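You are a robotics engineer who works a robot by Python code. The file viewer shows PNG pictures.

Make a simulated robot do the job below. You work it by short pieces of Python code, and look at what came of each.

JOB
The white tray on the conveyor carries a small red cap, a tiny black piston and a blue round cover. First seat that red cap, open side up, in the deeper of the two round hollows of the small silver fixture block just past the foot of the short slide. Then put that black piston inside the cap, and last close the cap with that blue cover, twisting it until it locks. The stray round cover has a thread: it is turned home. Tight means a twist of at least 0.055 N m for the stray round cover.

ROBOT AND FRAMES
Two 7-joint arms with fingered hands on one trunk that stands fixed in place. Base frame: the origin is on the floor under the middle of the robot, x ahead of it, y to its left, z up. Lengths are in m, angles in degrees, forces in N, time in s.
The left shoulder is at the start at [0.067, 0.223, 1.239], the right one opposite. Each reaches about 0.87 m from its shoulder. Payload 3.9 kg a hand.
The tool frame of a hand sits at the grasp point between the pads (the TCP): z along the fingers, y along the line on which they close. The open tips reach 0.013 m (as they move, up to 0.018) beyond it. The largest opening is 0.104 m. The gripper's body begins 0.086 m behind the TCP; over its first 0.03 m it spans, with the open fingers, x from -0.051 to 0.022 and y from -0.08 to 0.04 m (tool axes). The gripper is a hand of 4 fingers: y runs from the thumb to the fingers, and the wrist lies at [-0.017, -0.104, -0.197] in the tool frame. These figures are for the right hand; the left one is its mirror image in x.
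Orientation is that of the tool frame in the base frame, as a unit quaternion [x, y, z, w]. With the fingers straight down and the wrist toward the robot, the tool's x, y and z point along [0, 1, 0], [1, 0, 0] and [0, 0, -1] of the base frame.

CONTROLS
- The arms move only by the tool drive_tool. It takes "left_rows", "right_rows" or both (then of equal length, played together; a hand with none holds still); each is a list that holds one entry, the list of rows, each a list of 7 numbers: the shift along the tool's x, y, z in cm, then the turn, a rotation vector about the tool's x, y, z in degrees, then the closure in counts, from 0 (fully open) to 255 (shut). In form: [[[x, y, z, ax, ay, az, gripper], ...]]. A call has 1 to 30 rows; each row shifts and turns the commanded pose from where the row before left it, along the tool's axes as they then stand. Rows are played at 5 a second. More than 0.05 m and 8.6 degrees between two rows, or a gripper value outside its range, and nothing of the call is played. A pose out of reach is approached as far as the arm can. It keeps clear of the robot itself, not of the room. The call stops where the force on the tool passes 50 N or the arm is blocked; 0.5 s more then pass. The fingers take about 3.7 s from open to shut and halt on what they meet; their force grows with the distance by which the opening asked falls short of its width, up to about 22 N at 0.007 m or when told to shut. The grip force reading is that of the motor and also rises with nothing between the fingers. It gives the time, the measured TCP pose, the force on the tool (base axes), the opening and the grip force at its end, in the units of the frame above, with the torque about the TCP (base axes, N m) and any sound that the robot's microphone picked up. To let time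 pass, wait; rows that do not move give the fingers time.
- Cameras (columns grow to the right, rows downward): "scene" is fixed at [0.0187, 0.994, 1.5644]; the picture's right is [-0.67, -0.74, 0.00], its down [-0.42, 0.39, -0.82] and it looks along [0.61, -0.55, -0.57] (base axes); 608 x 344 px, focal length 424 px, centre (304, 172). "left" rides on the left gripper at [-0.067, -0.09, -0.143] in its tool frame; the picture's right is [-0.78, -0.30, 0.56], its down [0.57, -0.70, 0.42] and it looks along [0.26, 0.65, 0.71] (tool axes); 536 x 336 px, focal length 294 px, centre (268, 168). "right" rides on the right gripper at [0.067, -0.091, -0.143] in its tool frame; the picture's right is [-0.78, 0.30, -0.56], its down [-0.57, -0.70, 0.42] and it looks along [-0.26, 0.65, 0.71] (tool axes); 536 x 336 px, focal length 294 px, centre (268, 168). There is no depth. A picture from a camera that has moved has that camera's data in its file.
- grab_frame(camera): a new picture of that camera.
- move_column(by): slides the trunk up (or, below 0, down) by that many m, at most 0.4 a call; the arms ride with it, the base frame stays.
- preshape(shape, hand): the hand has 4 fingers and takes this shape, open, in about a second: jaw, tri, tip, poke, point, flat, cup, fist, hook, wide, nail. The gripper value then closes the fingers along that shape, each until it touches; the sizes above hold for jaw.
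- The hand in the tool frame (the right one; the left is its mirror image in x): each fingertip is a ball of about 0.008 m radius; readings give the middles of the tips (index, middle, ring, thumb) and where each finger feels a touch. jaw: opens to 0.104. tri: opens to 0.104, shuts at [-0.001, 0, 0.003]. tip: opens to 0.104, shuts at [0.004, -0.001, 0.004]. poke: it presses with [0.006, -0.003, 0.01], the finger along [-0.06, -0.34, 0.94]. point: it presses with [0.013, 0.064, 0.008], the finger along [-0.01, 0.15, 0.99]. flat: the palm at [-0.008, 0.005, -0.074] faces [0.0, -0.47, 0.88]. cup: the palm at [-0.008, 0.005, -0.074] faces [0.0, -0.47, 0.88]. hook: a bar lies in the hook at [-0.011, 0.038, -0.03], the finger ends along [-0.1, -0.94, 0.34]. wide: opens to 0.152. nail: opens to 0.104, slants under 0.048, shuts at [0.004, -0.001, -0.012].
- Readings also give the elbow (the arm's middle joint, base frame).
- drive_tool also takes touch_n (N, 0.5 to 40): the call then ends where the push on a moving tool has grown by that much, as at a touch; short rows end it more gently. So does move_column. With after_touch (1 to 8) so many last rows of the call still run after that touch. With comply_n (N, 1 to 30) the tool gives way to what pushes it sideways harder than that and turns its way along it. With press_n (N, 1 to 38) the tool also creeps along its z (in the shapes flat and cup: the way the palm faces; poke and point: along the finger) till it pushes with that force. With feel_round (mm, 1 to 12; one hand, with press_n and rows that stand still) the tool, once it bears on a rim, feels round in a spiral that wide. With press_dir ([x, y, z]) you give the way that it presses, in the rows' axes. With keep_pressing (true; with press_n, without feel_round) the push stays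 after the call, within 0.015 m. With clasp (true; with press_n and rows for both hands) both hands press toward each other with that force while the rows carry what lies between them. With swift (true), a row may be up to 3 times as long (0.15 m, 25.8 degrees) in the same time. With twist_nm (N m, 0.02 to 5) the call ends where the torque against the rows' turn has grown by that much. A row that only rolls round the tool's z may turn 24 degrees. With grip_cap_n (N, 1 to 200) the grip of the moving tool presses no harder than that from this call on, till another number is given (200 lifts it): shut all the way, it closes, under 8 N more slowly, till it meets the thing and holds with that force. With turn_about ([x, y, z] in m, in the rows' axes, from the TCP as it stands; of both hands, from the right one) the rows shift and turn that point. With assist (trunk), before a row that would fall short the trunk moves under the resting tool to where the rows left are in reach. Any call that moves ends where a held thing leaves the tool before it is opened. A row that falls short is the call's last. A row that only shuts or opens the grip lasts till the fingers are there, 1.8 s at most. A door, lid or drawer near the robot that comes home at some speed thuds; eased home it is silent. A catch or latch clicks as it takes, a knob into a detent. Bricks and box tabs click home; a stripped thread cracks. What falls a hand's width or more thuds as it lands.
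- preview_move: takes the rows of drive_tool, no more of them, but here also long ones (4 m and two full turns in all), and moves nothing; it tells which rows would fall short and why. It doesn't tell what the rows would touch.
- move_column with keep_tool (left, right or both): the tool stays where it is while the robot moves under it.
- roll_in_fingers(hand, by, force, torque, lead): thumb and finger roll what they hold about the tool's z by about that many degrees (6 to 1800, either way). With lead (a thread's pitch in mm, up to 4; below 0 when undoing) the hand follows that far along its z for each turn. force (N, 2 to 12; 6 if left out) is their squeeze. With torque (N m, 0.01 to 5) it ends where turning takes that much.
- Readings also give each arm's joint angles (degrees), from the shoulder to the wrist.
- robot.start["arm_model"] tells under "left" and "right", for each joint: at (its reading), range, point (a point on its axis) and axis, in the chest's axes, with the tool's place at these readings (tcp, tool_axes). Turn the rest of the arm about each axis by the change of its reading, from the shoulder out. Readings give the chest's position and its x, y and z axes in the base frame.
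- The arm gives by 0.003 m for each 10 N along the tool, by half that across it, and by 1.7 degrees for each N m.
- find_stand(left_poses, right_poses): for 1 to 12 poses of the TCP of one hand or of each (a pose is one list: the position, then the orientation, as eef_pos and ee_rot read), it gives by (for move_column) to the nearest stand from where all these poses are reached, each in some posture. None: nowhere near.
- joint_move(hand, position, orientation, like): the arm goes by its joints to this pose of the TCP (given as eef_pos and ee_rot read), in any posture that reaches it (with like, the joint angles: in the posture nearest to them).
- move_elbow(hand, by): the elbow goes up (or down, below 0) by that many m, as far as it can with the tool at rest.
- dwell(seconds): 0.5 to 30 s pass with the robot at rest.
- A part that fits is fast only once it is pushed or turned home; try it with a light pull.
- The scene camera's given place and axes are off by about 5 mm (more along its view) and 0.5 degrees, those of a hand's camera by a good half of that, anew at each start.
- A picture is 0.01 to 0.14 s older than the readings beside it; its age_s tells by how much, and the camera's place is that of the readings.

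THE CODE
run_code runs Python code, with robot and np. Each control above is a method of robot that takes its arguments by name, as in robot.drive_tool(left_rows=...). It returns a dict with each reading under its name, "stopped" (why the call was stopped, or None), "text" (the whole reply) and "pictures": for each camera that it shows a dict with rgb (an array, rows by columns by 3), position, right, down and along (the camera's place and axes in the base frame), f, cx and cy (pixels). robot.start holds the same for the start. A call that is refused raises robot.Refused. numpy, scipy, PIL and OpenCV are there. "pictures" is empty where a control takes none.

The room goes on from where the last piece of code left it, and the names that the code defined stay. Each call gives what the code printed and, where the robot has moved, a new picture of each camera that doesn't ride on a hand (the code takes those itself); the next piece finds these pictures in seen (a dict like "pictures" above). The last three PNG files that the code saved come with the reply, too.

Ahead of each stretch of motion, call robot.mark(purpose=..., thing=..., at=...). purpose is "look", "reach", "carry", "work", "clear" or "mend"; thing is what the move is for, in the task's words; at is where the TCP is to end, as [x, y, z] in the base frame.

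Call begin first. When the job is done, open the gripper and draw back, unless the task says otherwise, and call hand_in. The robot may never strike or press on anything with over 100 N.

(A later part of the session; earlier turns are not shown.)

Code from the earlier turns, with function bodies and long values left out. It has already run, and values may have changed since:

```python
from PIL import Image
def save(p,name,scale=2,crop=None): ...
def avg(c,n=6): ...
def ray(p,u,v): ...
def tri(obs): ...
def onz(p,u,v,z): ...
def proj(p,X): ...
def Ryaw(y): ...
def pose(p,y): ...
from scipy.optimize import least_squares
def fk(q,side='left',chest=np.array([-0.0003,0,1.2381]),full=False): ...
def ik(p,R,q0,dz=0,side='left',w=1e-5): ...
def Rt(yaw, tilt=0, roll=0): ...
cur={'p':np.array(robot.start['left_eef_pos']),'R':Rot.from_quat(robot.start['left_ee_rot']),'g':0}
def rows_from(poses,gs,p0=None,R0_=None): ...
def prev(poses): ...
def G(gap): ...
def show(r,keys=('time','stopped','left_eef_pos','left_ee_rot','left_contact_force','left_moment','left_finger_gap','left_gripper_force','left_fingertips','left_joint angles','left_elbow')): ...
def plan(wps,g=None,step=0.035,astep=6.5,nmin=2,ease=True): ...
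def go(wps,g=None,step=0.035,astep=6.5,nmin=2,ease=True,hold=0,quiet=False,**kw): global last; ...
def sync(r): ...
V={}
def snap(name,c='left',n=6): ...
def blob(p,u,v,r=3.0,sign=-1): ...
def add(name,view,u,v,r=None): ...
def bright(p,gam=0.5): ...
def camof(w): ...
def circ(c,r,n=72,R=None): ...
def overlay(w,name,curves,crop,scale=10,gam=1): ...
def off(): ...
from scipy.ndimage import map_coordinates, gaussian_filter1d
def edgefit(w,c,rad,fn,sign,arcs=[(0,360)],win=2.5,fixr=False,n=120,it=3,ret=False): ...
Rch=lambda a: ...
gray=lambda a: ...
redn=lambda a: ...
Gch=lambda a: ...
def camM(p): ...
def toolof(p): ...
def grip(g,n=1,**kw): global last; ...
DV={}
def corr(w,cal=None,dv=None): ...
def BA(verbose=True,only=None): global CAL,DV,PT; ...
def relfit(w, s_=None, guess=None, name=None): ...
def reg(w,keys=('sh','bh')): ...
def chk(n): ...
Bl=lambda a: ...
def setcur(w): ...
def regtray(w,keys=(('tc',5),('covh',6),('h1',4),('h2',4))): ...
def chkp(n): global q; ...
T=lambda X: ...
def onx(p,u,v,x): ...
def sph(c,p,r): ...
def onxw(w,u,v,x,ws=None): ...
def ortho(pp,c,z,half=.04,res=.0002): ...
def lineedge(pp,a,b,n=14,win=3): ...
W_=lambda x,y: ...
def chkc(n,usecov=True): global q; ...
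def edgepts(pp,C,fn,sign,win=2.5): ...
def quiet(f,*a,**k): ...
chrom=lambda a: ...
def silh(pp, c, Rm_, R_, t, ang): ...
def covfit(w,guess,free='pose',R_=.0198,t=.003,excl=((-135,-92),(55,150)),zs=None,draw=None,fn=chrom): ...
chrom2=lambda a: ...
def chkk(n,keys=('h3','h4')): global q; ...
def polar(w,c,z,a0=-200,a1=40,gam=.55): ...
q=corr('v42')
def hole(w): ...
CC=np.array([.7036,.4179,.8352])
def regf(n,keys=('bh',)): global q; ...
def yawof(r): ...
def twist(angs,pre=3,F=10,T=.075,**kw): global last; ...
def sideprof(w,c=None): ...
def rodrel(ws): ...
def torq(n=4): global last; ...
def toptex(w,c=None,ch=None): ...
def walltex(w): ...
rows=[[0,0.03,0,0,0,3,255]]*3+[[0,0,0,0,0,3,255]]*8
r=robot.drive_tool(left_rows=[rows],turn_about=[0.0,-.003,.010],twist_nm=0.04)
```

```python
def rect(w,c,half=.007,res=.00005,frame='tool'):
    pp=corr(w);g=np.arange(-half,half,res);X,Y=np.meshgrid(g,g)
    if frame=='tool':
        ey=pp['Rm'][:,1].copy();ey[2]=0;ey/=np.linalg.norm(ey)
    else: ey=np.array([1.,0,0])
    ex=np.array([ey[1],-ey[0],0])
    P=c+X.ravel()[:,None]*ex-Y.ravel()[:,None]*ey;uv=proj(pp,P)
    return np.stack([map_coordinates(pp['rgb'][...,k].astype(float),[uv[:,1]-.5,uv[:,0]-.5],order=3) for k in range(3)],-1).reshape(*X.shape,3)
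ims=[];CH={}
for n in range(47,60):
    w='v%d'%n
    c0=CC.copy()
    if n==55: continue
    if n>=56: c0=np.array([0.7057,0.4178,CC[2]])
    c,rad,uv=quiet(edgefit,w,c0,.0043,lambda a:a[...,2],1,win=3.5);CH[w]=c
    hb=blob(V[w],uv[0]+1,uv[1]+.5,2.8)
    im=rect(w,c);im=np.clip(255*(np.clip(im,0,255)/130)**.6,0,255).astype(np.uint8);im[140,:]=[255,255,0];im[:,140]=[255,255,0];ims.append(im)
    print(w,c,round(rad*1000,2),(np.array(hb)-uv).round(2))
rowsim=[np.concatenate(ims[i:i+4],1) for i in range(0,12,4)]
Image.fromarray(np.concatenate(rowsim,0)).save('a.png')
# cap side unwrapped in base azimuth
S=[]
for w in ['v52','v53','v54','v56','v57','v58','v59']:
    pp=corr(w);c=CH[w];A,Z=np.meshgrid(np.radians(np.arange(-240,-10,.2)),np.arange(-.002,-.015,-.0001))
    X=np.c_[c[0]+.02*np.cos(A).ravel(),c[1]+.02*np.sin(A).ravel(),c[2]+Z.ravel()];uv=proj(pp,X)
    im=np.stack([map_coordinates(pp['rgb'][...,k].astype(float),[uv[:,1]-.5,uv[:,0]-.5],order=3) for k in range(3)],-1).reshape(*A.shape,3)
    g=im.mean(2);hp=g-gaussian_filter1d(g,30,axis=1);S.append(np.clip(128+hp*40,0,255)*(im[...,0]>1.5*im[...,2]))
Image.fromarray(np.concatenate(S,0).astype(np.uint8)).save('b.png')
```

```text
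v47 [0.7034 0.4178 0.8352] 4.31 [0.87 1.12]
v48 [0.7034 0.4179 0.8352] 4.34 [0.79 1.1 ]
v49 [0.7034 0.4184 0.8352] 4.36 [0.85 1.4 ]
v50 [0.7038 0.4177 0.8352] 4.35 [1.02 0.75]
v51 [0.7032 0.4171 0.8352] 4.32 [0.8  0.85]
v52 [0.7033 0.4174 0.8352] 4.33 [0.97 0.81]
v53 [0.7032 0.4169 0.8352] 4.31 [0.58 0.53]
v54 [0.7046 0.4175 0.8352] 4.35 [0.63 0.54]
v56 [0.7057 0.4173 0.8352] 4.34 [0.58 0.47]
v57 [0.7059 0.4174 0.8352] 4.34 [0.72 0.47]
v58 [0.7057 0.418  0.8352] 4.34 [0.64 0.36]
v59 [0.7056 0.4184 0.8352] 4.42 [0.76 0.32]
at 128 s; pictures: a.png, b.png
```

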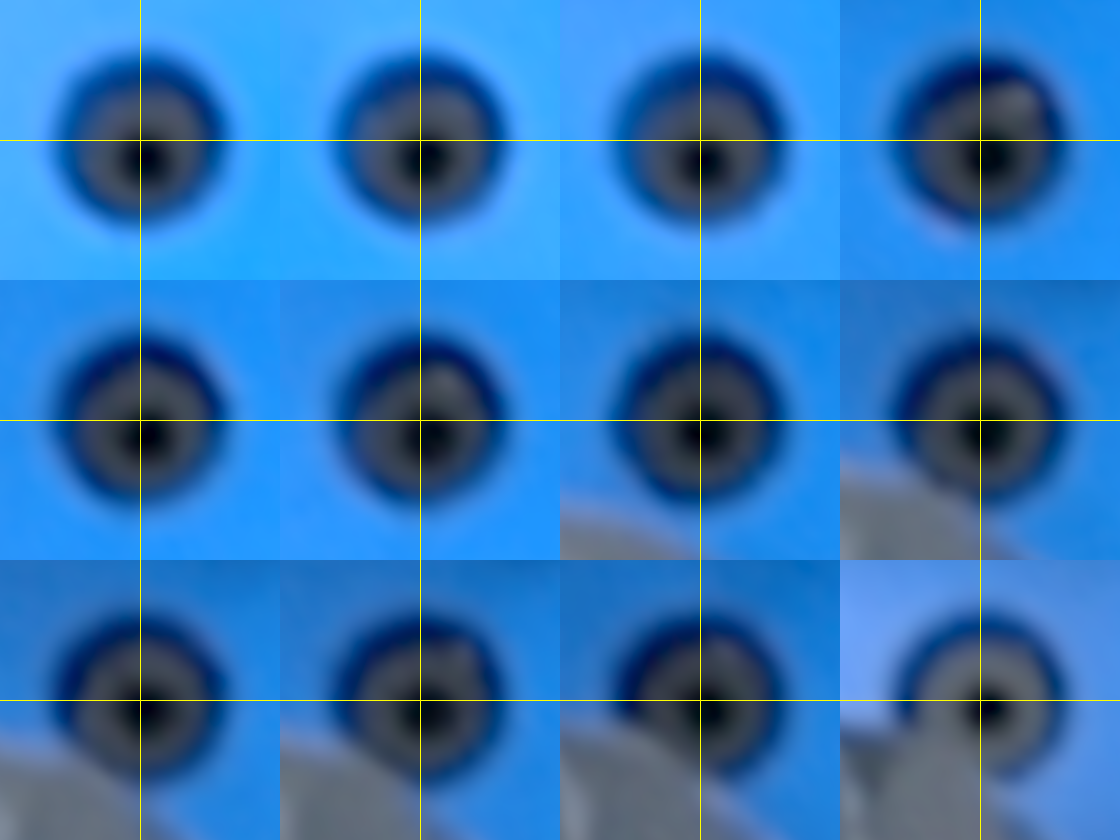

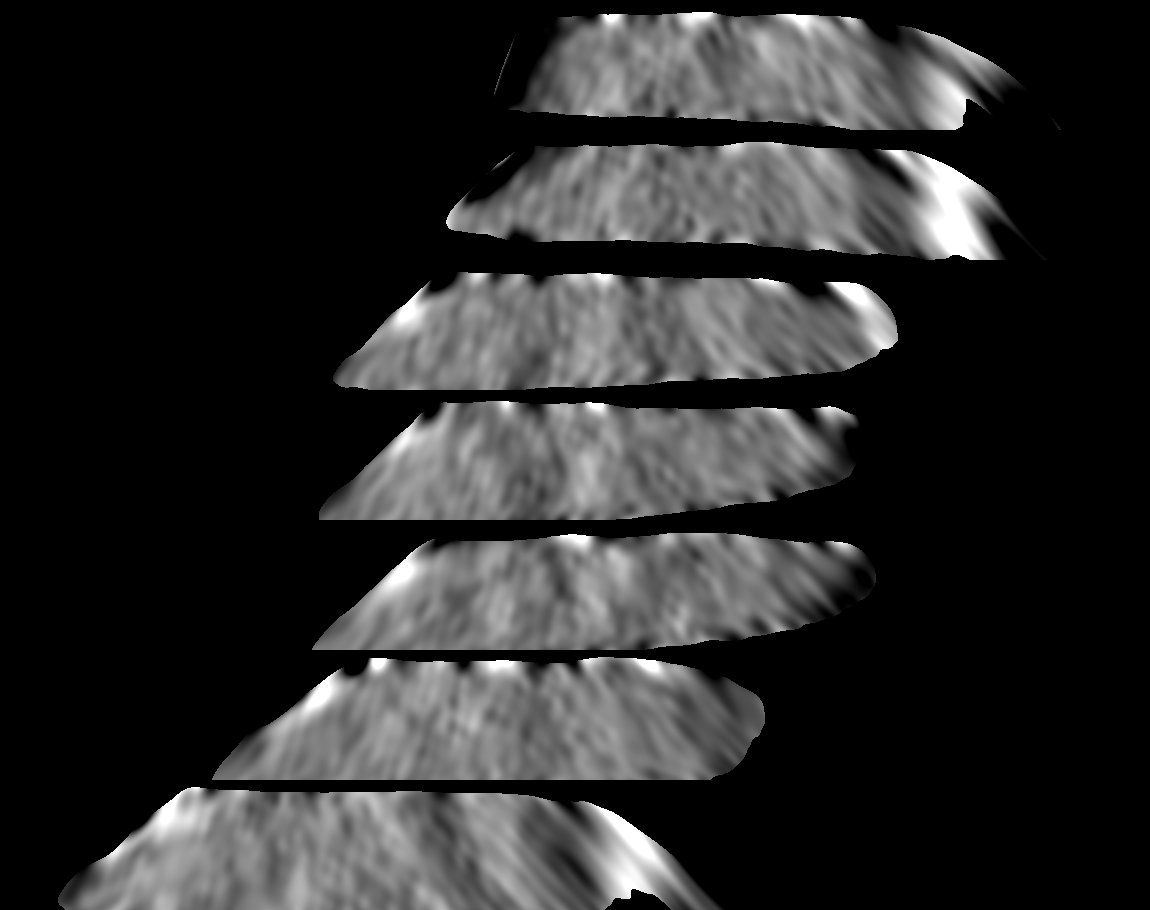

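```python
robot.mark(purpose='work',thing='blue round cover',at=[0.7048,0.4180,0.8448])
Rm=q['Rm'];d=Rm.T@np.array([-0.0058,0.0010,0.0012])*100/3
g=G(0.042)
rows=[[float(d[0]),float(d[1]),float(d[2]),0,0,0,255]]+[[float(d[0]),float(d[1]),float(d[2]),0,0,0,g]]*2+[[0,0,0,0,0,0,g]]*3
r=robot.drive_tool(left_rows=[rows]);last=r;sync(r);cur['g']=g;show(r)
snap('v60',n=16);snap('s60','scene')
c=regf(60)
```

```text
time: 129.3
left_eef_pos: [0.7057, 0.4189, 0.8441]
left_ee_rot: [0.887, 0.462, 0.004, 0.001]
left_contact_force: [-0.1, 0.9, 0.3]
left_mean force: [-0.26, 0.05, 0.37]
left_moment: [0.0, -0.01, -0.02]
left_finger_gap: 0.0426
left_gripper_force: 0.0
left_shape: tri
left_fingertips: [[-0.0096, 0.0288, 0.0036], [0.0116, 0.0296, 0.0042], [0.03, -0.0076, -0.0533], [-0.0001, -0.0304, 0.003]]
left_joint angles: [47.2, 48.0, -26.6, 49.2, 81.5, -61.6, -43.7]
left_elbow: [0.2909, 0.3978, 1.0791]
left joints allow a turn about the tool's z of: [10.0, -130.0]
chest position: [0.0003, 0.0001, 1.1782]
reg [ 0.      0.0014 -0.0001 -0.0001 -0.0005  0.0012] [ 0.0559  0.0601 -0.1376  0.0286]
P [0.7053 0.4183 0.8437] toolz [ 0.4916 -0.0005] hole [0.7027 0.4212 0.8352] tool [ 0.0008 -0.0039  0.0084] rod px off [0.9785 0.8375] px/mm [0.8845 0.4279]
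at 129 s; pictures: scene, a.png, b.png
```

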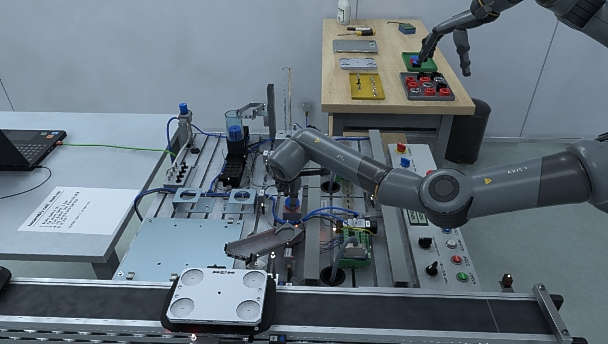

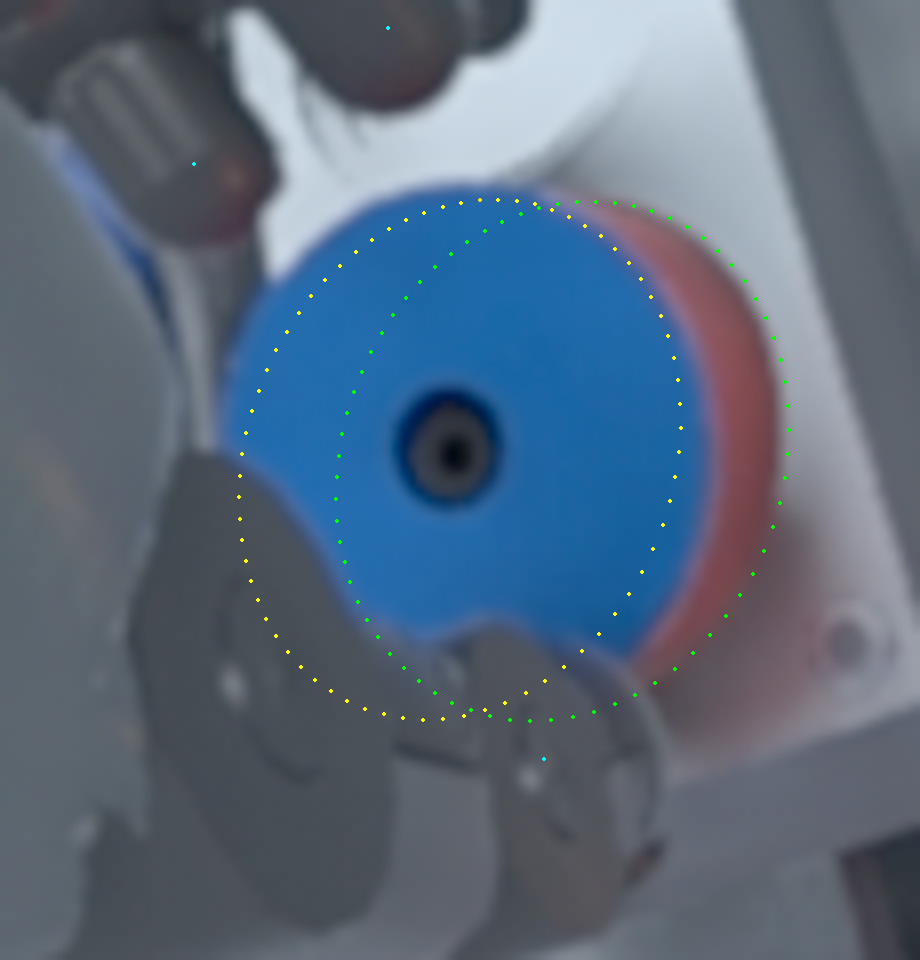

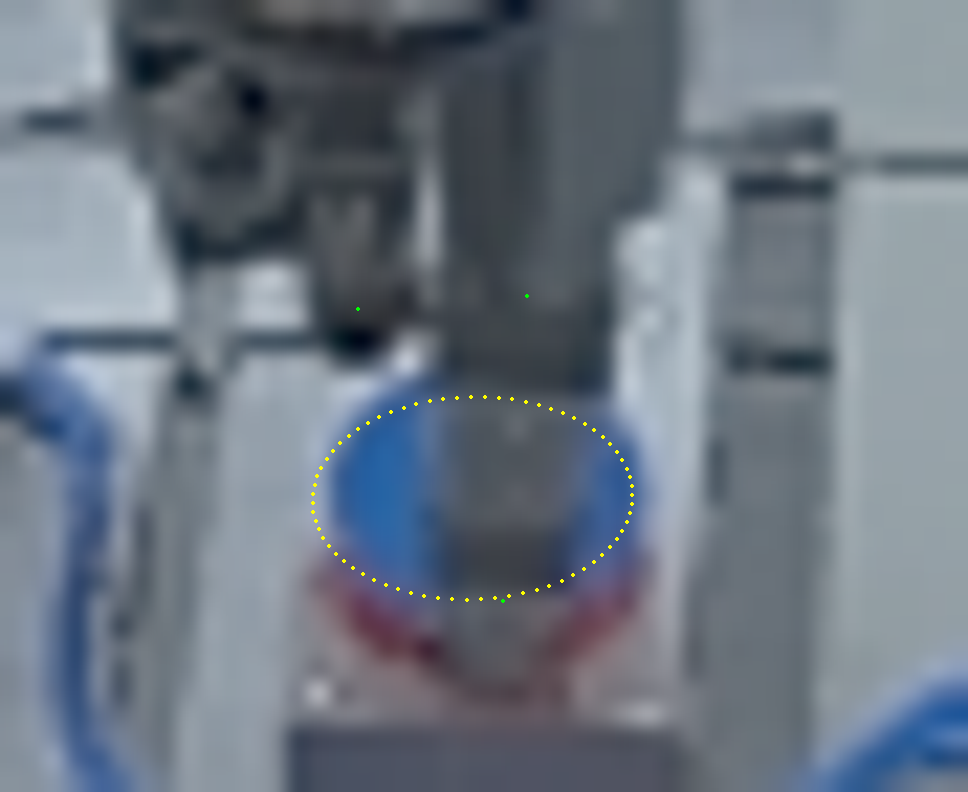

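```python
def outline(w,uv0,angs,r0=18,r1=48):
    a=V[w]['rgb'].astype(float);e=a[...,2]-a[...,0];pts=[]
    for t in np.radians(angs):
        rr=np.arange(r0,r1,.1);u=uv0[0]+rr*np.cos(t);v=uv0[1]+rr*np.sin(t)
        p=map_coordinates(e,[v-.5,u-.5],order=3);g=np.gradient(gaussian_filter1d(p,6));i=g.argmin();pts.append([u[i],v[i]])
    return np.array(pts)
def fitdisc(w,angs,R=None,c0=None):
    pp=corr(w);c,rad,uv=quiet(edgefit,w,c0,.0043,lambda a:a[...,2],1,win=3.5)
    pts=outline(w,uv,angs)
    D=((pts[:,0:1]-pp['cx'])*pp['right']+(pts[:,1:2]-pp['cy'])*pp['down'])/pp['f']+pp['along']
    def f(x):
        n=np.array([x[3],x[4],1]);n/=np.linalg.norm(n);t=((x[:3]-pp['position'])@n)/(D@n);X=pp['position']+t[:,None]*D
        return np.r_[(np.linalg.norm(X-x[:3],axis=1)-R)*1700,(proj(pp,x[:3])-uv)*3]
    s=least_squares(f,np.r_[c,0,0],x_scale=[1e-3]*3+[.05]*2,loss='soft_l1',f_scale=.3)
    print(w,'centre',s.x[:3],'tilt deg',np.degrees(np.arctan(s.x[3:])),'rms',np.sqrt(np.mean(s.fun**2)));return s.x
x52=fitdisc('v52',np.arange(-110,45,4),.0198,CH['v52'])
x51=fitdisc('v51',np.arange(-80,50,4),.0198,CH['v51'])
x60=fitdisc('v60',np.arange(-175,45,4),.0198,c)
snap('v60b',n=8);DV['v60b']=DV['v60']
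x60b=fitdisc('v60b',np.arange(-175,45,4),.0198,c)
u,v=proj(corr('v60'),c).astype(int)
save(bright(V['v60b'],.55),'a.png',7,(u-60,v-60,u+70,v+70));save(V['v60b'],'b.png',2)
```

```text
v52 centre [0.7035 0.4177 0.8347] tilt deg [ 0.4674 -5.1264] rms 2.390356101154691
v51 centre [0.7033 0.4172 0.8351] tilt deg [ 0.9345 -4.8057] rms 0.21176196268863795
v60 centre [0.7023 0.4205 0.8329] tilt deg [-52.27   -12.0986] rms 1.232271679789256
v60b centre [0.7023 0.4205 0.8329] tilt deg [-52.4115 -11.8409] rms 1.2200132695007446
at 129 s; pictures: a.png, b.png
```

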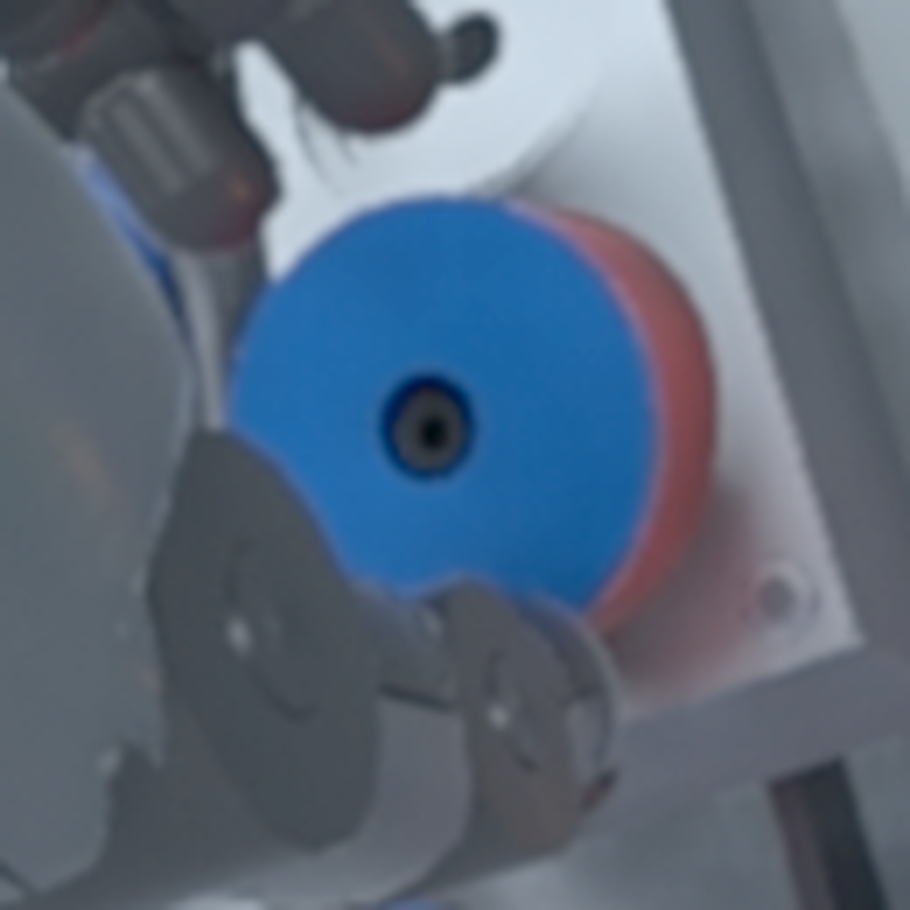

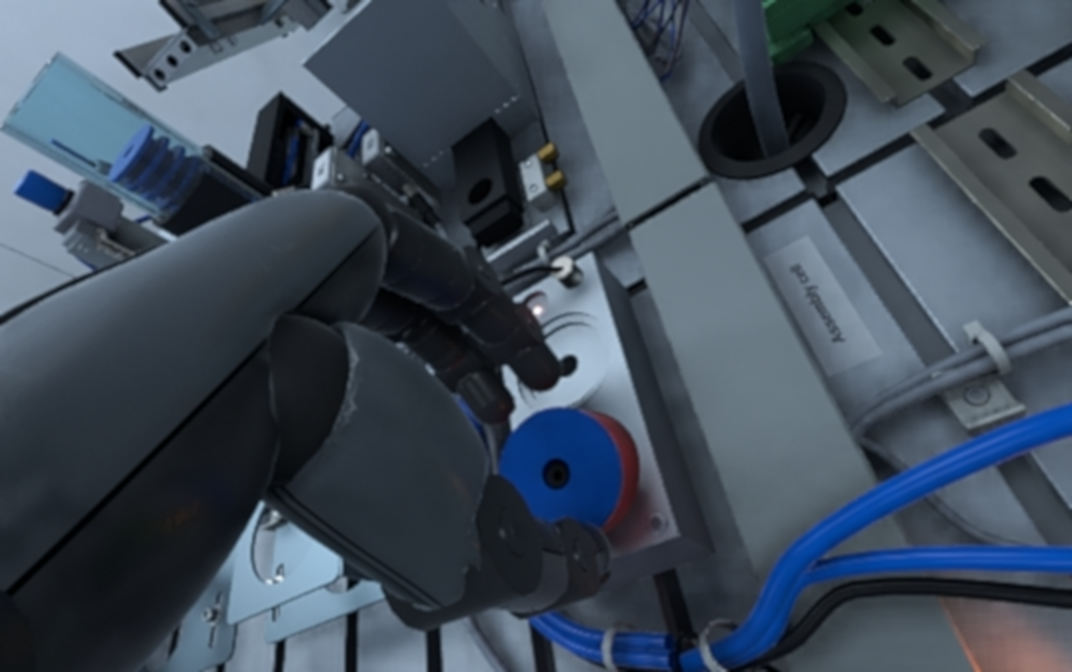

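```python
def fitdisc(w,angs,c0,R=.0199,th=.0027,t0=(0,0),r0=24,r1=38,draw=None):
    pp=corr(w);c,rad,uv=quiet(edgefit,w,c0,.0043,lambda a:a[...,2],1,win=3.5)
    pts=outline(w,uv,angs,r0,r1)
    D=((pts[:,0:1]-pp['cx'])*pp['right']+(pts[:,1:2]-pp['cy'])*pp['down'])/pp['f']+pp['along']
    def f(x):
        n=np.array([x[3],x[4],1]);n/=np.linalg.norm(n);rs=[]
        for h in (0,th/2,th):
            cc=x[:3]-h*n;t=((cc-pp['position'])@n)/(D@n);X=pp['position']+t[:,None]*D;rs.append(np.linalg.norm(X-cc,axis=1))
        return np.r_[(np.min(rs,0)-R)*1700,(proj(pp,x[:3])-uv)*3]
    s=least_squares(f,np.r_[c,t0],x_scale=[1e-3]*3+[.05]*2,loss='cauchy',f_scale=.3)
    print(w,'centre',s.x[:3],'tilt deg',np.degrees(np.arctan(s.x[3:])),'med',np.median(np.abs(s.fun)).round(2),'tool',pp['Rm'].T@(s.x[:3]-pp['P']),'n tool',pp['Rm'].T@np.r_[s.x[3:],1])
    if draw:
        u,v=uv.astype(int);overlay(w,draw,[tcirc(s.x,R),tcirc(s.x,R,th),circ(PT['rim'],.0215)],(u-55,v-55,u+60,v+65),8,gam=.55)
    return s.x
def tcirc(x,R,h=0,n=72):
    nn=np.array([x[3],x[4],1]);nn/=np.linalg.norm(nn);a=np.cross([0,1,0],nn);a/=np.linalg.norm(a);b=np.cross(nn,a);t=np.linspace(0,2*np.pi,n,endpoint=False)
    return x[:3]-h*nn+R*(np.cos(t)[:,None]*a+np.sin(t)[:,None]*b)
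x52=fitdisc('v52',np.arange(-105,45,3),CH['v52'])
x51=fitdisc('v51',np.arange(-78,50,3),CH['v51'])
x47=fitdisc('v47',np.arange(-170,60,3),CH['v47'],r0=21)
x59=fitdisc('v59',np.r_[np.arange(-75,30,3),np.arange(-140,-118,3)],CH['v59'])
x58=fitdisc('v58',np.r_[np.arange(-75,30,3),np.arange(-135,-122,3)],CH['v58'])
x60=fitdisc('v60',np.arange(-175,45,3),c,t0=(-.15,.1),draw='a.png')
overlay('s60','b.png',[tcirc(x60,.0199)],(270,180,314,216),22,gam=.6)
overlay('s52','c.png',[tcirc(x52,.0199)],(270,180,314,216),22,gam=.6)
```

```text
v52 centre [0.7051 0.4205 0.8307] tilt deg [0.4724 0.8796] med 0.12 tool [0.0026 0.0026 0.0137] n tool [ 0.0086  0.0194 -0.9999]
v51 centre [0.7024 0.4162 0.8382] tilt deg [4.43   0.4443] med 0.12 tool [-0.001  -0.0016 -0.0004] n tool [-0.0376  0.067  -1.0001]
v47 centre [0.703  0.4195 0.8327] tilt deg [-2.0772  2.0841] med 0.22 tool [0.0025 0.0002 0.022 ] n tool [ 0.0408  0.0236 -1.0002]
v59 centre [0.7072 0.419  0.8326] tilt deg [1.7138 0.1918] med 0.09 tool [ 0.0006 -0.0028  0.0122] n tool [ 0.0228  0.0251 -0.9999]
v58 centre [0.7099 0.421  0.8281] tilt deg [-1.3083 -0.9053] med 0.16 tool [0.003  0.0005 0.0166] n tool [-0.0161 -0.0158 -1.0001]
v60 centre [0.7024 0.4212 0.8356] tilt deg [-12.8481   4.3583] med 0.18 tool [ 0.0007 -0.0041  0.008 ] n tool [-0.0636 -0.2234 -1.0019]
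at 129 s; pictures: a.png, b.png, c.png
```

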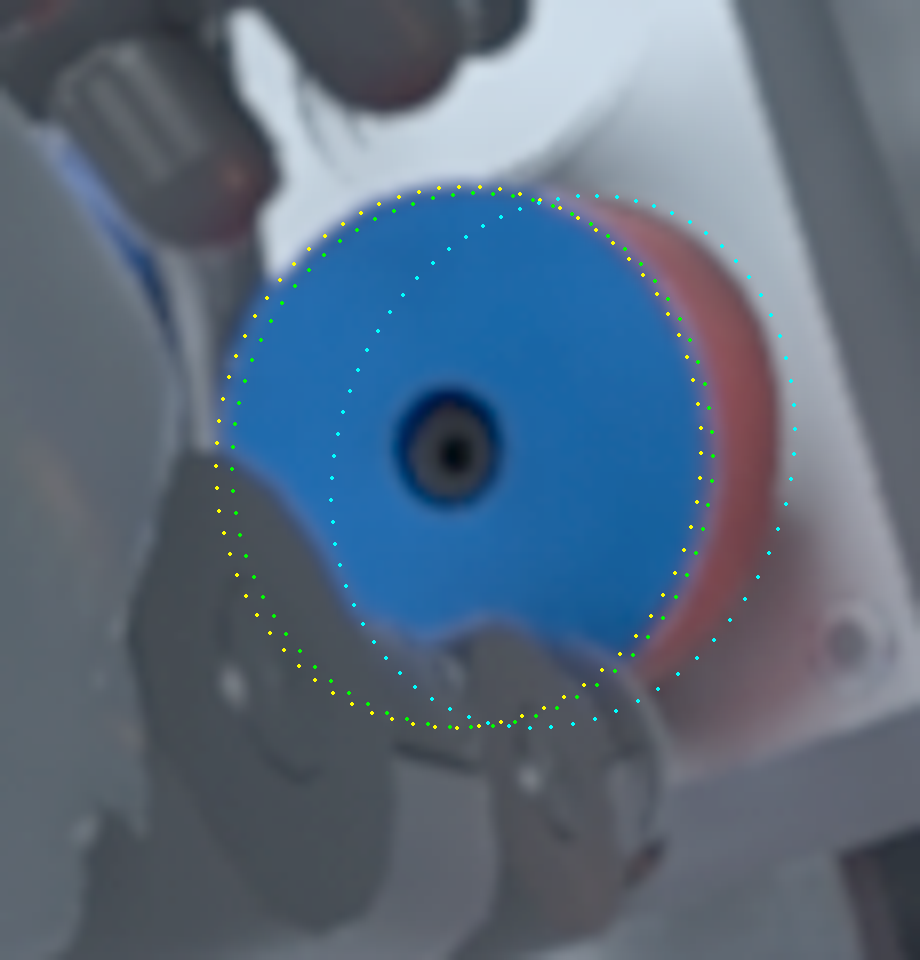

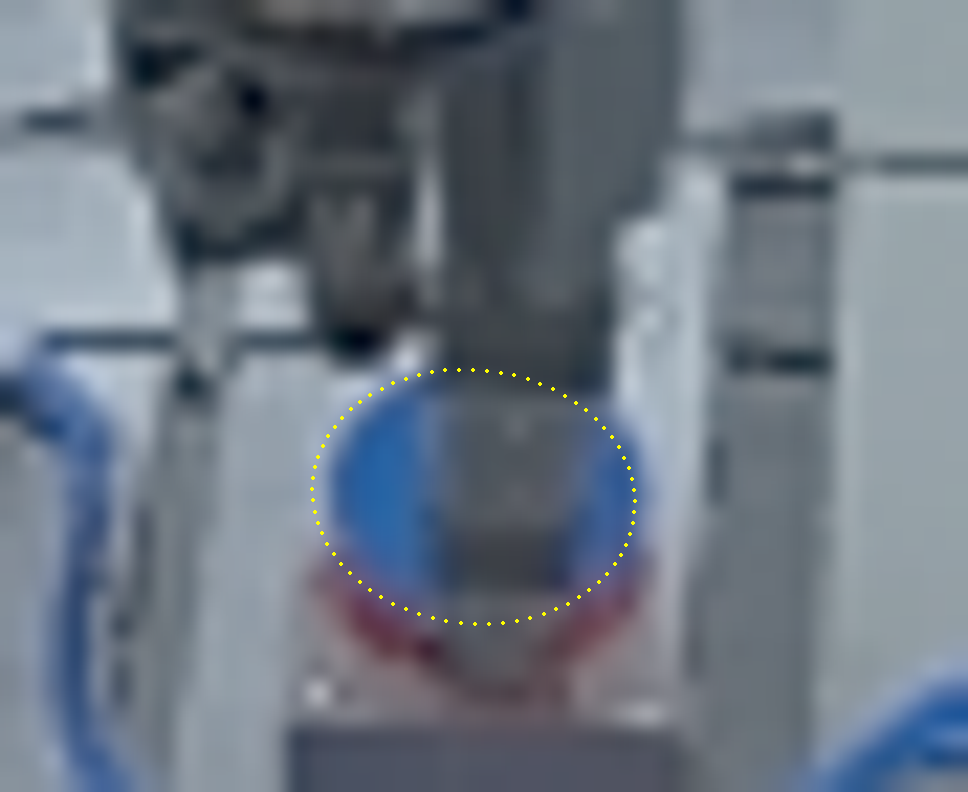

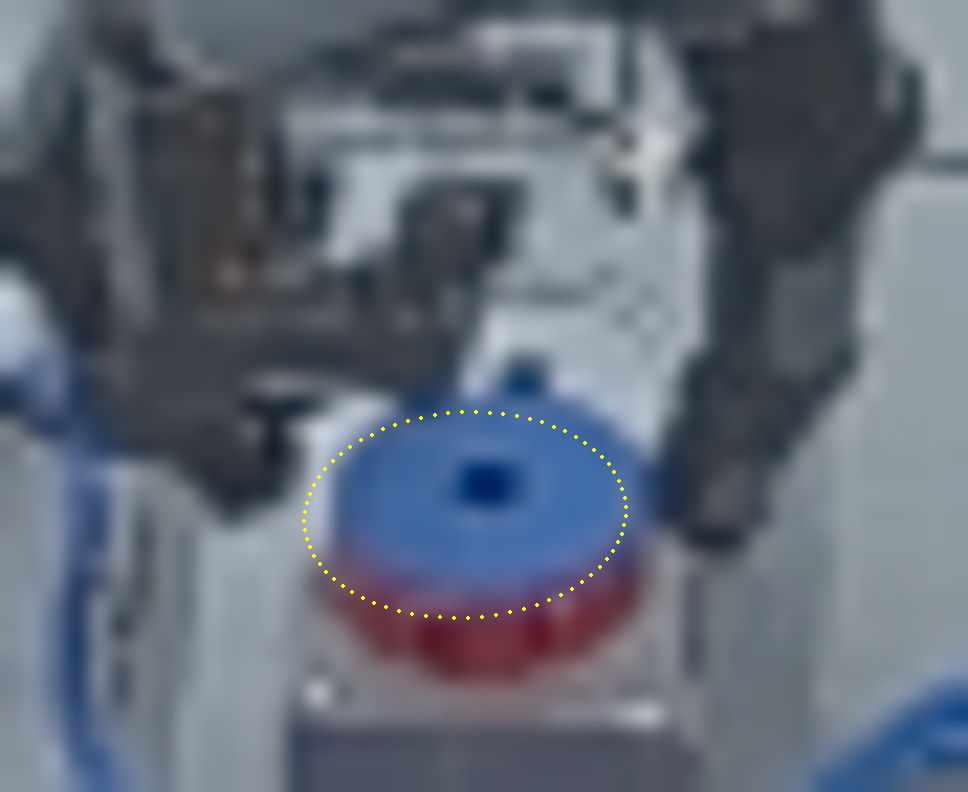

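```python
setcur('v60')
ct=np.array([0.7004,0.4204]);uu=np.array([np.cos(np.radians(-22)),np.sin(np.radians(-22))])
xy=ct-0.004*uu
robot.mark(purpose='mend',thing='red cap',at=[float(xy[0]),float(xy[1]),0.861])
rows,poses,g1=plan([([0.7050,0.4186,0.856],Rt(-31)),([0.7015,0.4200,0.8625],Rt(-26)),([xy[0],xy[1],0.8615],Rt(-20))],nmin=7)
g=G(0.016)
for i in range(3,len(rows)): rows[i][6]=g
rows+=[[0,0,0,0,0,0,g]]
r=robot.drive_tool(left_rows=[rows]);last=r;cur['g']=g;cur['p'],cur['R']=np.array(poses[-1][0]),poses[-1][1];show(r)
c=regf(61)
x61=fitdisc('v61',np.arange(-110,30,3),c,t0=(-.2,.08),r0=21,draw='a.png')
```

```text
time: 131.4
left_eef_pos: [0.6961, 0.4215, 0.8624]
left_ee_rot: [0.819, 0.573, 0.001, -0.003]
left_contact_force: [0.1, 0.3, 0.5]
left_moment: [-0.03, 0.0, 0.02]
left_finger_gap: 0.0139
left_gripper_force: 0.2
left_shape: tri
left_fingertips: [[-0.0074, 0.016, 0.0042], [0.0102, 0.016, 0.0042], [0.03, -0.0076, -0.0533], [-0.0005, -0.0163, 0.0035]]
left_joint angles: [39.6, 54.6, -28.8, 66.8, 72.0, -55.8, -15.5]
left_elbow: [0.253, 0.428, 1.0736]
left joints allow a turn about the tool's z of: [30.0, -120.0]
chest position: [-0.0, -0.0011, 1.1786]
reg [ 0.0002  0.0003 -0.0007  0.0007  0.0008  0.0013] [ 0.037  -0.1209 -0.0431  0.201 ]
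P [0.696  0.4209 0.8637] toolz [-0.0684  0.4004] hole [0.7025 0.4223 0.8352] tool [0.0033 0.0058 0.0285] rod px off [0.869  0.5712] px/mm [0.7575 0.3777]
v61 centre [0.7036 0.422  0.8308] tilt deg [-4.5662 13.9125] med 0.17 tool [0.0034 0.0069 0.0329] n tool [ 0.2115 -0.1633 -0.9982]
at 131 s; pictures: scene, b.png, a.png
```

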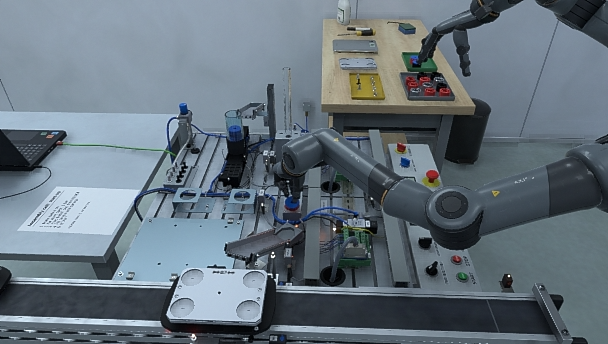

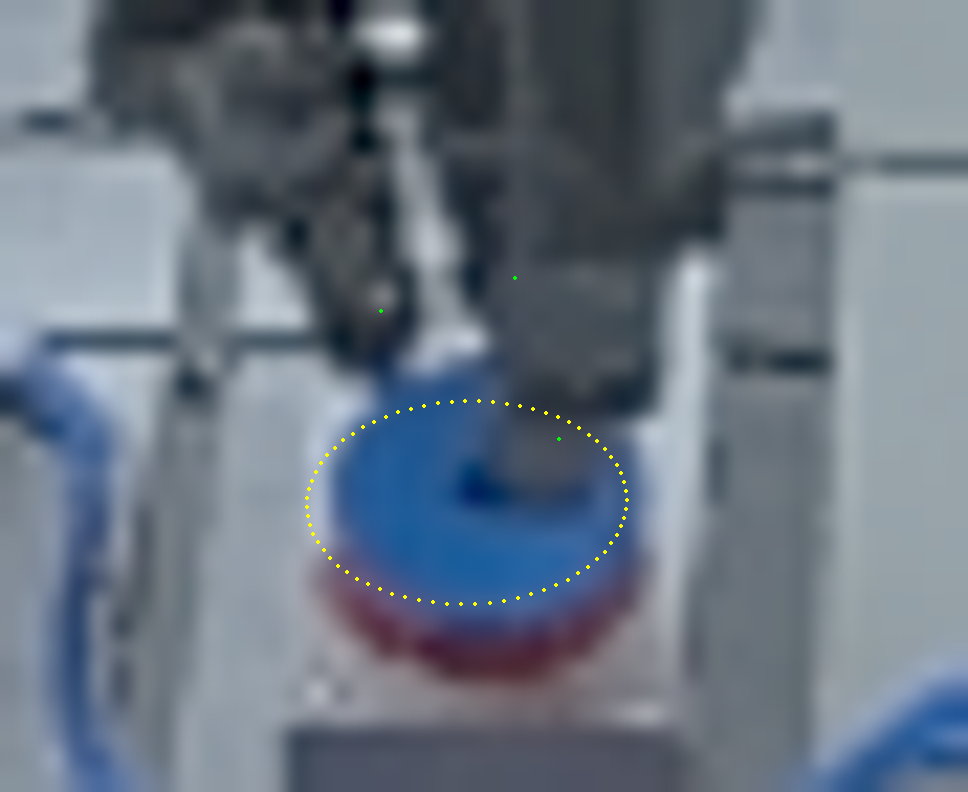

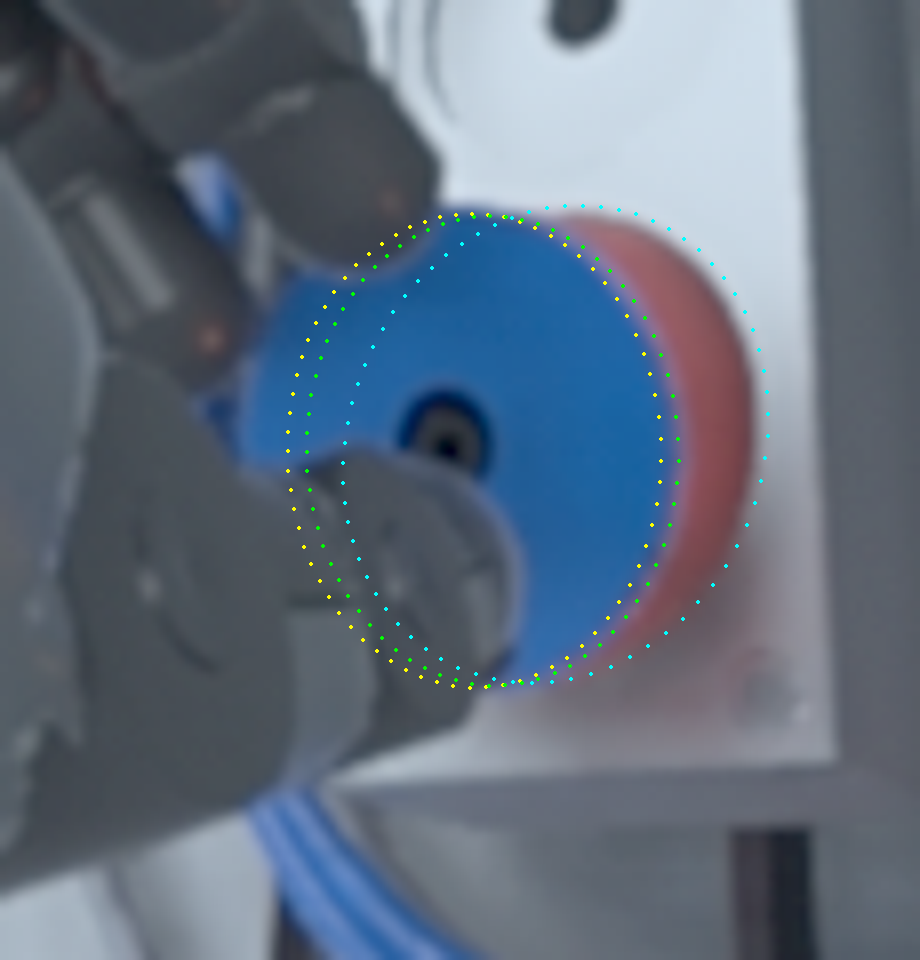

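```python
uvs={}
for w,c0,arcs in [('v60',[0.7027,0.4212,.8352],[(0,360)]),('v61',[0.7025,0.4223,.8352],[(150,400)])]:
    cc,rad,uv=edgefit(w,c0,.0043,lambda a:a[...,2],1,arcs=arcs,win=3.5);uvs[w]=uv
    print(blob(V[w],uv[0]+1,uv[1]+.5,2.8))
    uvs[w]=np.array(blob(V[w],uv[0]+1,uv[1]+.5,2.8))
s=least_squares(lambda x:np.concatenate([proj(corr(w),x)-uvs[w] for w in uvs]),[.7,.42,.838],x_scale=1e-3);print('rod',s.x,s.fun)
# joint fit of outline
data=[]
for w,angs,r0 in [('v60',np.arange(-175,45,3),24),('v61',np.r_[np.arange(-88,72,3),np.arange(-178,-160,3)],21)]:
    pp=corr(w);pts=outline(w,uvs[w]-[.9,.7],angs,r0,38)
    D=((pts[:,0:1]-pp['cx'])*pp['right']+(pts[:,1:2]-pp['cy'])*pp['down'])/pp['f']+pp['along'];data.append((pp,D))
def f(x,R,th):
    n=np.array([x[3],x[4],1]);n/=np.linalg.norm(n);o=[]
    for pp,D in data:
        rs=[]
        for h in (0,th/2,th):
            cc=x[:3]-h*n;t=((cc-pp['position'])@n)/(D@n);X=pp['position']+t[:,None]*D;rs.append(np.linalg.norm(X-cc,axis=1))
        o.append((np.min(rs,0)-R)*1700)
    return np.concatenate(o)
for R in (.0195,.0197,.0199):
    s2=least_squares(f,np.r_[s.x,-.2,.1],args=(R,.0022),x_scale=[1e-3]*3+[.05]*2,loss='cauchy',f_scale=.3);print(R,s2.x[:3],np.degrees(np.arctan(s2.x[3:])),s2.cost)
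    if R==.0197: xx=s2.x
overlay('s61','b.png',[tcirc(xx,.0197),xx[:3]],(270,180,314,216),22,gam=.6)
print(PT['rim'])
```

```text
v60 c [0.7027 0.4212 0.8352] r 0.0046 med res mm 0.22 px [277.9927 236.9771]
(278.96062052505965, 237.76968973747015)
v61 c [0.7021 0.4229 0.8352] r 0.0052 med res mm 0.10 px [285.9569 235.4436]
(287.09799554565706, 234.88752783964367)
rod [0.6988 0.4212 0.8395] [-0.1499 -0.0187  0.1597  0.0538]
0.0195 [0.6986 0.4213 0.8406] [-10.967    4.9628] 3.166211714062212
0.0197 [0.6991 0.4214 0.8399] [-10.314    5.3293] 3.338905294059334
0.0199 [0.6997 0.4216 0.8392] [-9.7438  5.7733] 3.67100798930015
[0.7042 0.4179 0.8207]
at 131 s; pictures: b.png
```

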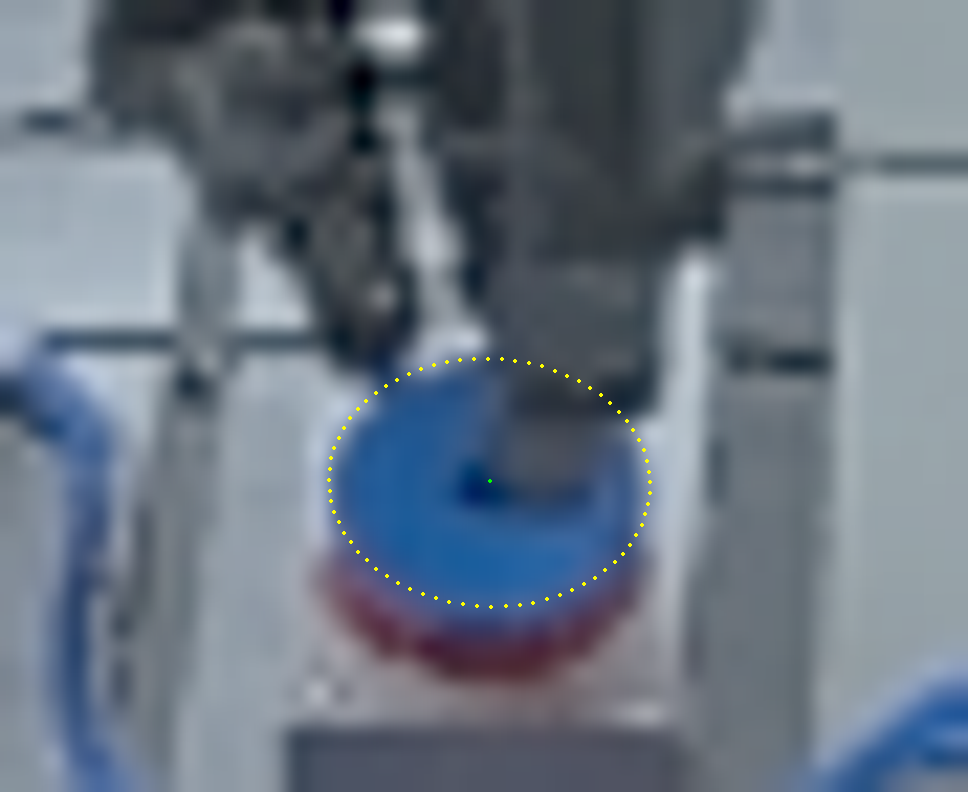

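```python
setcur('v61')
robot.mark(purpose='mend',thing='red cap',at=[0.7003,0.4180,0.8455])
r=go([([0.6965,0.4207,0.855],Rt(-20)),([0.6985,0.4193,0.8505],Rt(-20)),([0.7003,0.4180,0.8452],Rt(-20))],nmin=10,hold=1,touch_n=4)
c=regf(62)
```

```text
11 rows
time: 134.2
left_eef_pos: [0.7012, 0.4202, 0.847]
left_ee_rot: [0.82, 0.572, -0.001, 0.0]
left_contact_force: [0.2, -0.8, 1.2]
left_moment: [-0.02, 0.01, 0.0]
left_finger_gap: 0.0169
left_gripper_force: 0.0
left_shape: tri
left_fingertips: [[-0.0074, 0.016, 0.0042], [0.0102, 0.016, 0.0042], [0.03, -0.0076, -0.0533], [0.0006, -0.0167, 0.0025]]
left_touch: [[-0.0127, 0.0163, 0.0132], -, -, -]
left_joint angles: [40.3, 52.5, -29.3, 63.4, 72.2, -54.4, -17.5]
left_elbow: [0.2604, 0.4194, 1.0719]
left joints allow a turn about the tool's z of: [20.0, -110.0]
chest position: [-0.0003, -0.0013, 1.1786]
stopped in row 11 (left hand): the force on the tool changed by as much as was asked; the commanded pose now lies on the row's line, as far along as the tool got
reg [ 0.0001  0.0004 -0.0004  0.0003  0.0002  0.0014] [ 0.0702 -0.0579 -0.1066  0.1168]
P [0.7005 0.4188 0.8474] toolz [-0.0263 -0.2051] hole [0.704  0.4185 0.8352] tool [0.001  0.0033 0.0122] rod px off [0.1949 1.0196] px/mm [0.8386 0.4403]
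at 134 s; pictures: scene, a.png, b.png
```

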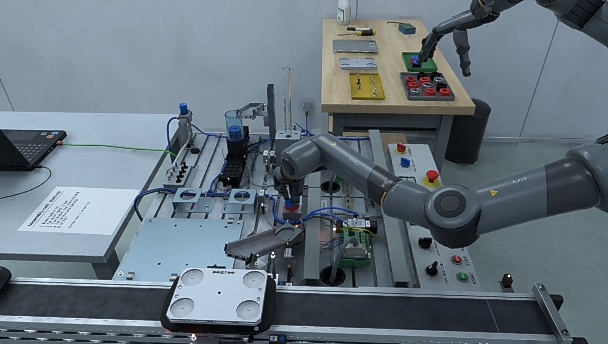

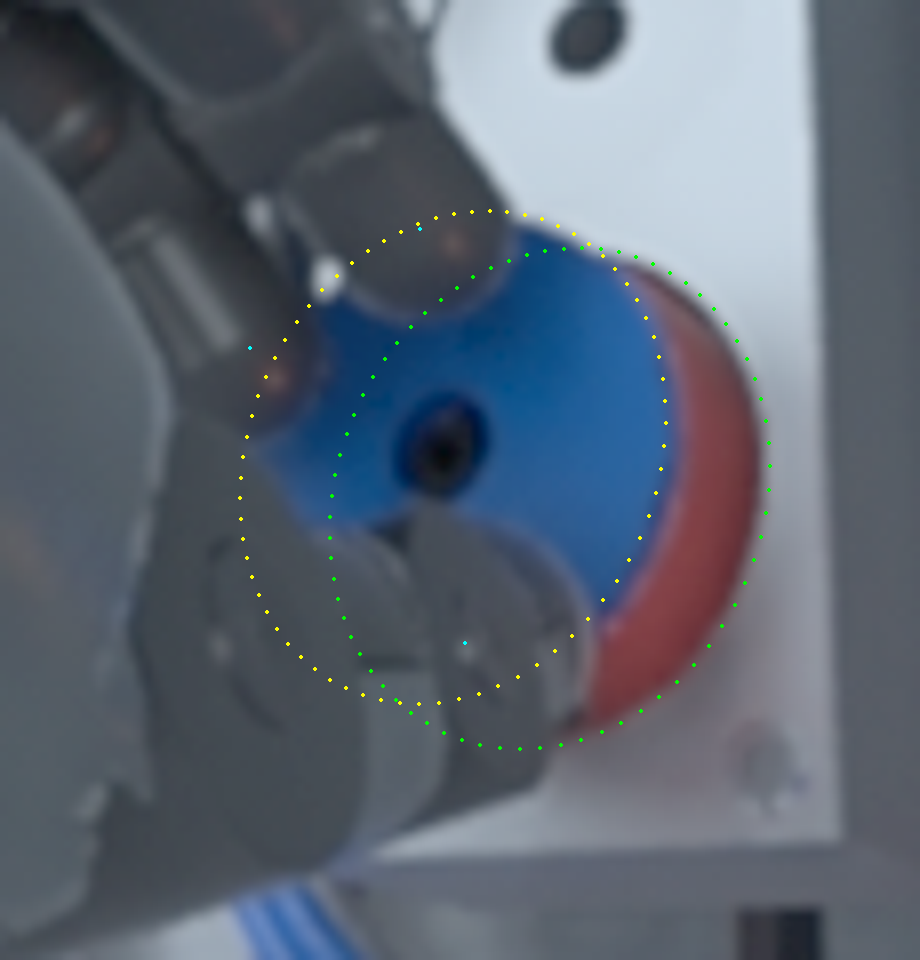

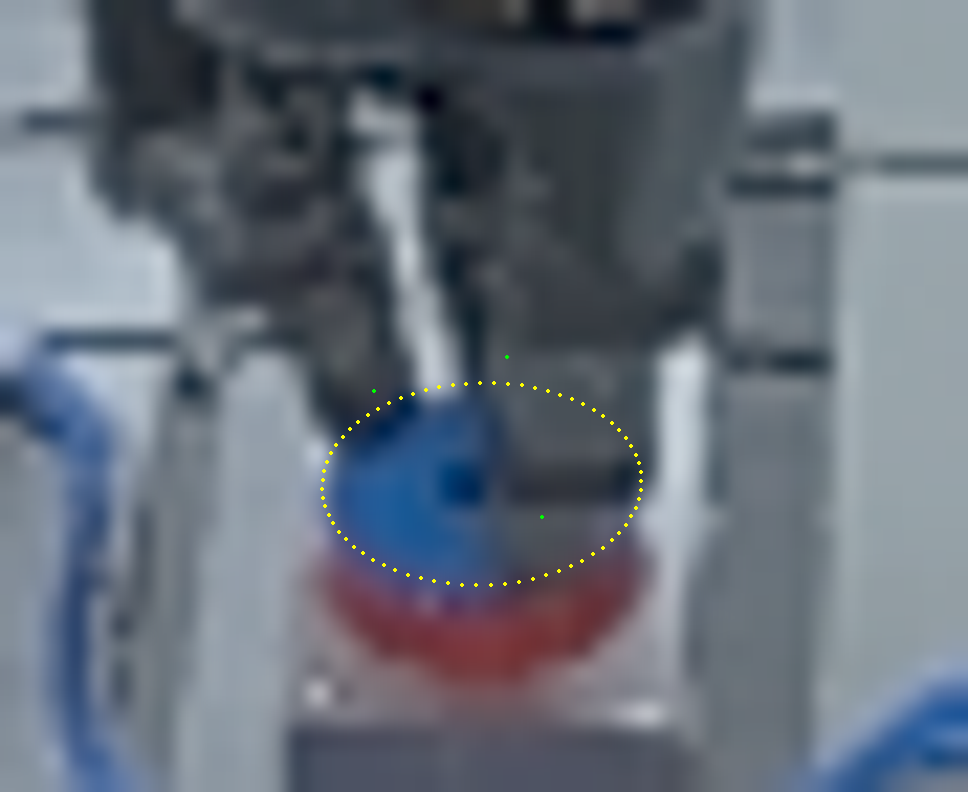

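```python
setcur('v62')
cc=np.array([0.7044,0.4186,0.0])
def at(yaw,z,off=(0.0004,-0.0003)): return cc+[0,0,z]-Rt(yaw).apply([off[0],off[1],0])
tgt=at(74,0.8415)
robot.mark(purpose='reach',thing='blue round cover',at=[float(x) for x in tgt])
rows,poses,g1=plan([([0.7006,0.4188,0.8530],Rt(-18)),(at(5,0.8545),Rt(5)),(at(45,0.851),Rt(45)),(tgt,Rt(74))],g=G(0.041),step=0.004,astep=7.5)
rows[0][6]=cur['g'];rows[1][6]=cur['g']
rows+=[[0,0,0,0,0,0,g1]]
print(len(rows));print(np.array(rows)[:4].round(2))
r=robot.drive_tool(left_rows=[rows]);last=r;cur['g']=g1;cur['p'],cur['R']=np.array(poses[-1][0]),poses[-1][1];show(r)
CC[2]=0.8346
snap('v63',n=12);snap('s63','scene')
c=regf(63,keys=('h3','h4'))
```

```text
19
[[  0.     0.    -0.21   0.01   0.06  -0.59 215.77]
 [  0.     0.    -0.23   0.01   0.07  -0.76 215.77]
 [  0.     0.01  -0.14   0.01   0.07  -1.64 154.47]
 [  0.01   0.08  -0.06   0.     0.    -5.38 154.47]]
time: 138.4
left_eef_pos: [0.7061, 0.4191, 0.841]
left_ee_rot: [0.14, 0.99, 0.0, 0.001]
left_contact_force: [0.4, -0.8, 0.6]
left_moment: [0.02, 0.01, 0.01]
left_finger_gap: 0.0405
left_gripper_force: 0.1
left_shape: tri
left_fingertips: [[-0.0093, 0.028, 0.0039], [0.0105, 0.029, 0.0037], [0.03, -0.0076, -0.0533], [0.0002, -0.0294, 0.0035]]
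left_joint angles: [48.3, 33.9, -34.9, 51.6, 15.2, -85.0, 91.0]
left_elbow: [0.3105, 0.3339, 1.0462]
left joints allow a turn about the tool's z of: [110.0, -20.0]
chest position: [0.0003, 0.001, 1.179]
reg [-0.0002  0.0009 -0.0006 -0.0015  0.0008  0.0008] [-0.0384 -0.0659  0.0467  0.1296]
P [0.7071 0.418  0.8412] toolz [ 0.2855 -0.1608] hole [0.7045 0.4186 0.8346] tool [ 0.0027 -0.0001  0.0066] rod px off [-0.9383  0.4537] px/mm [0.8831 0.4386]
at 138 s; pictures: scene, a.png, b.png
```

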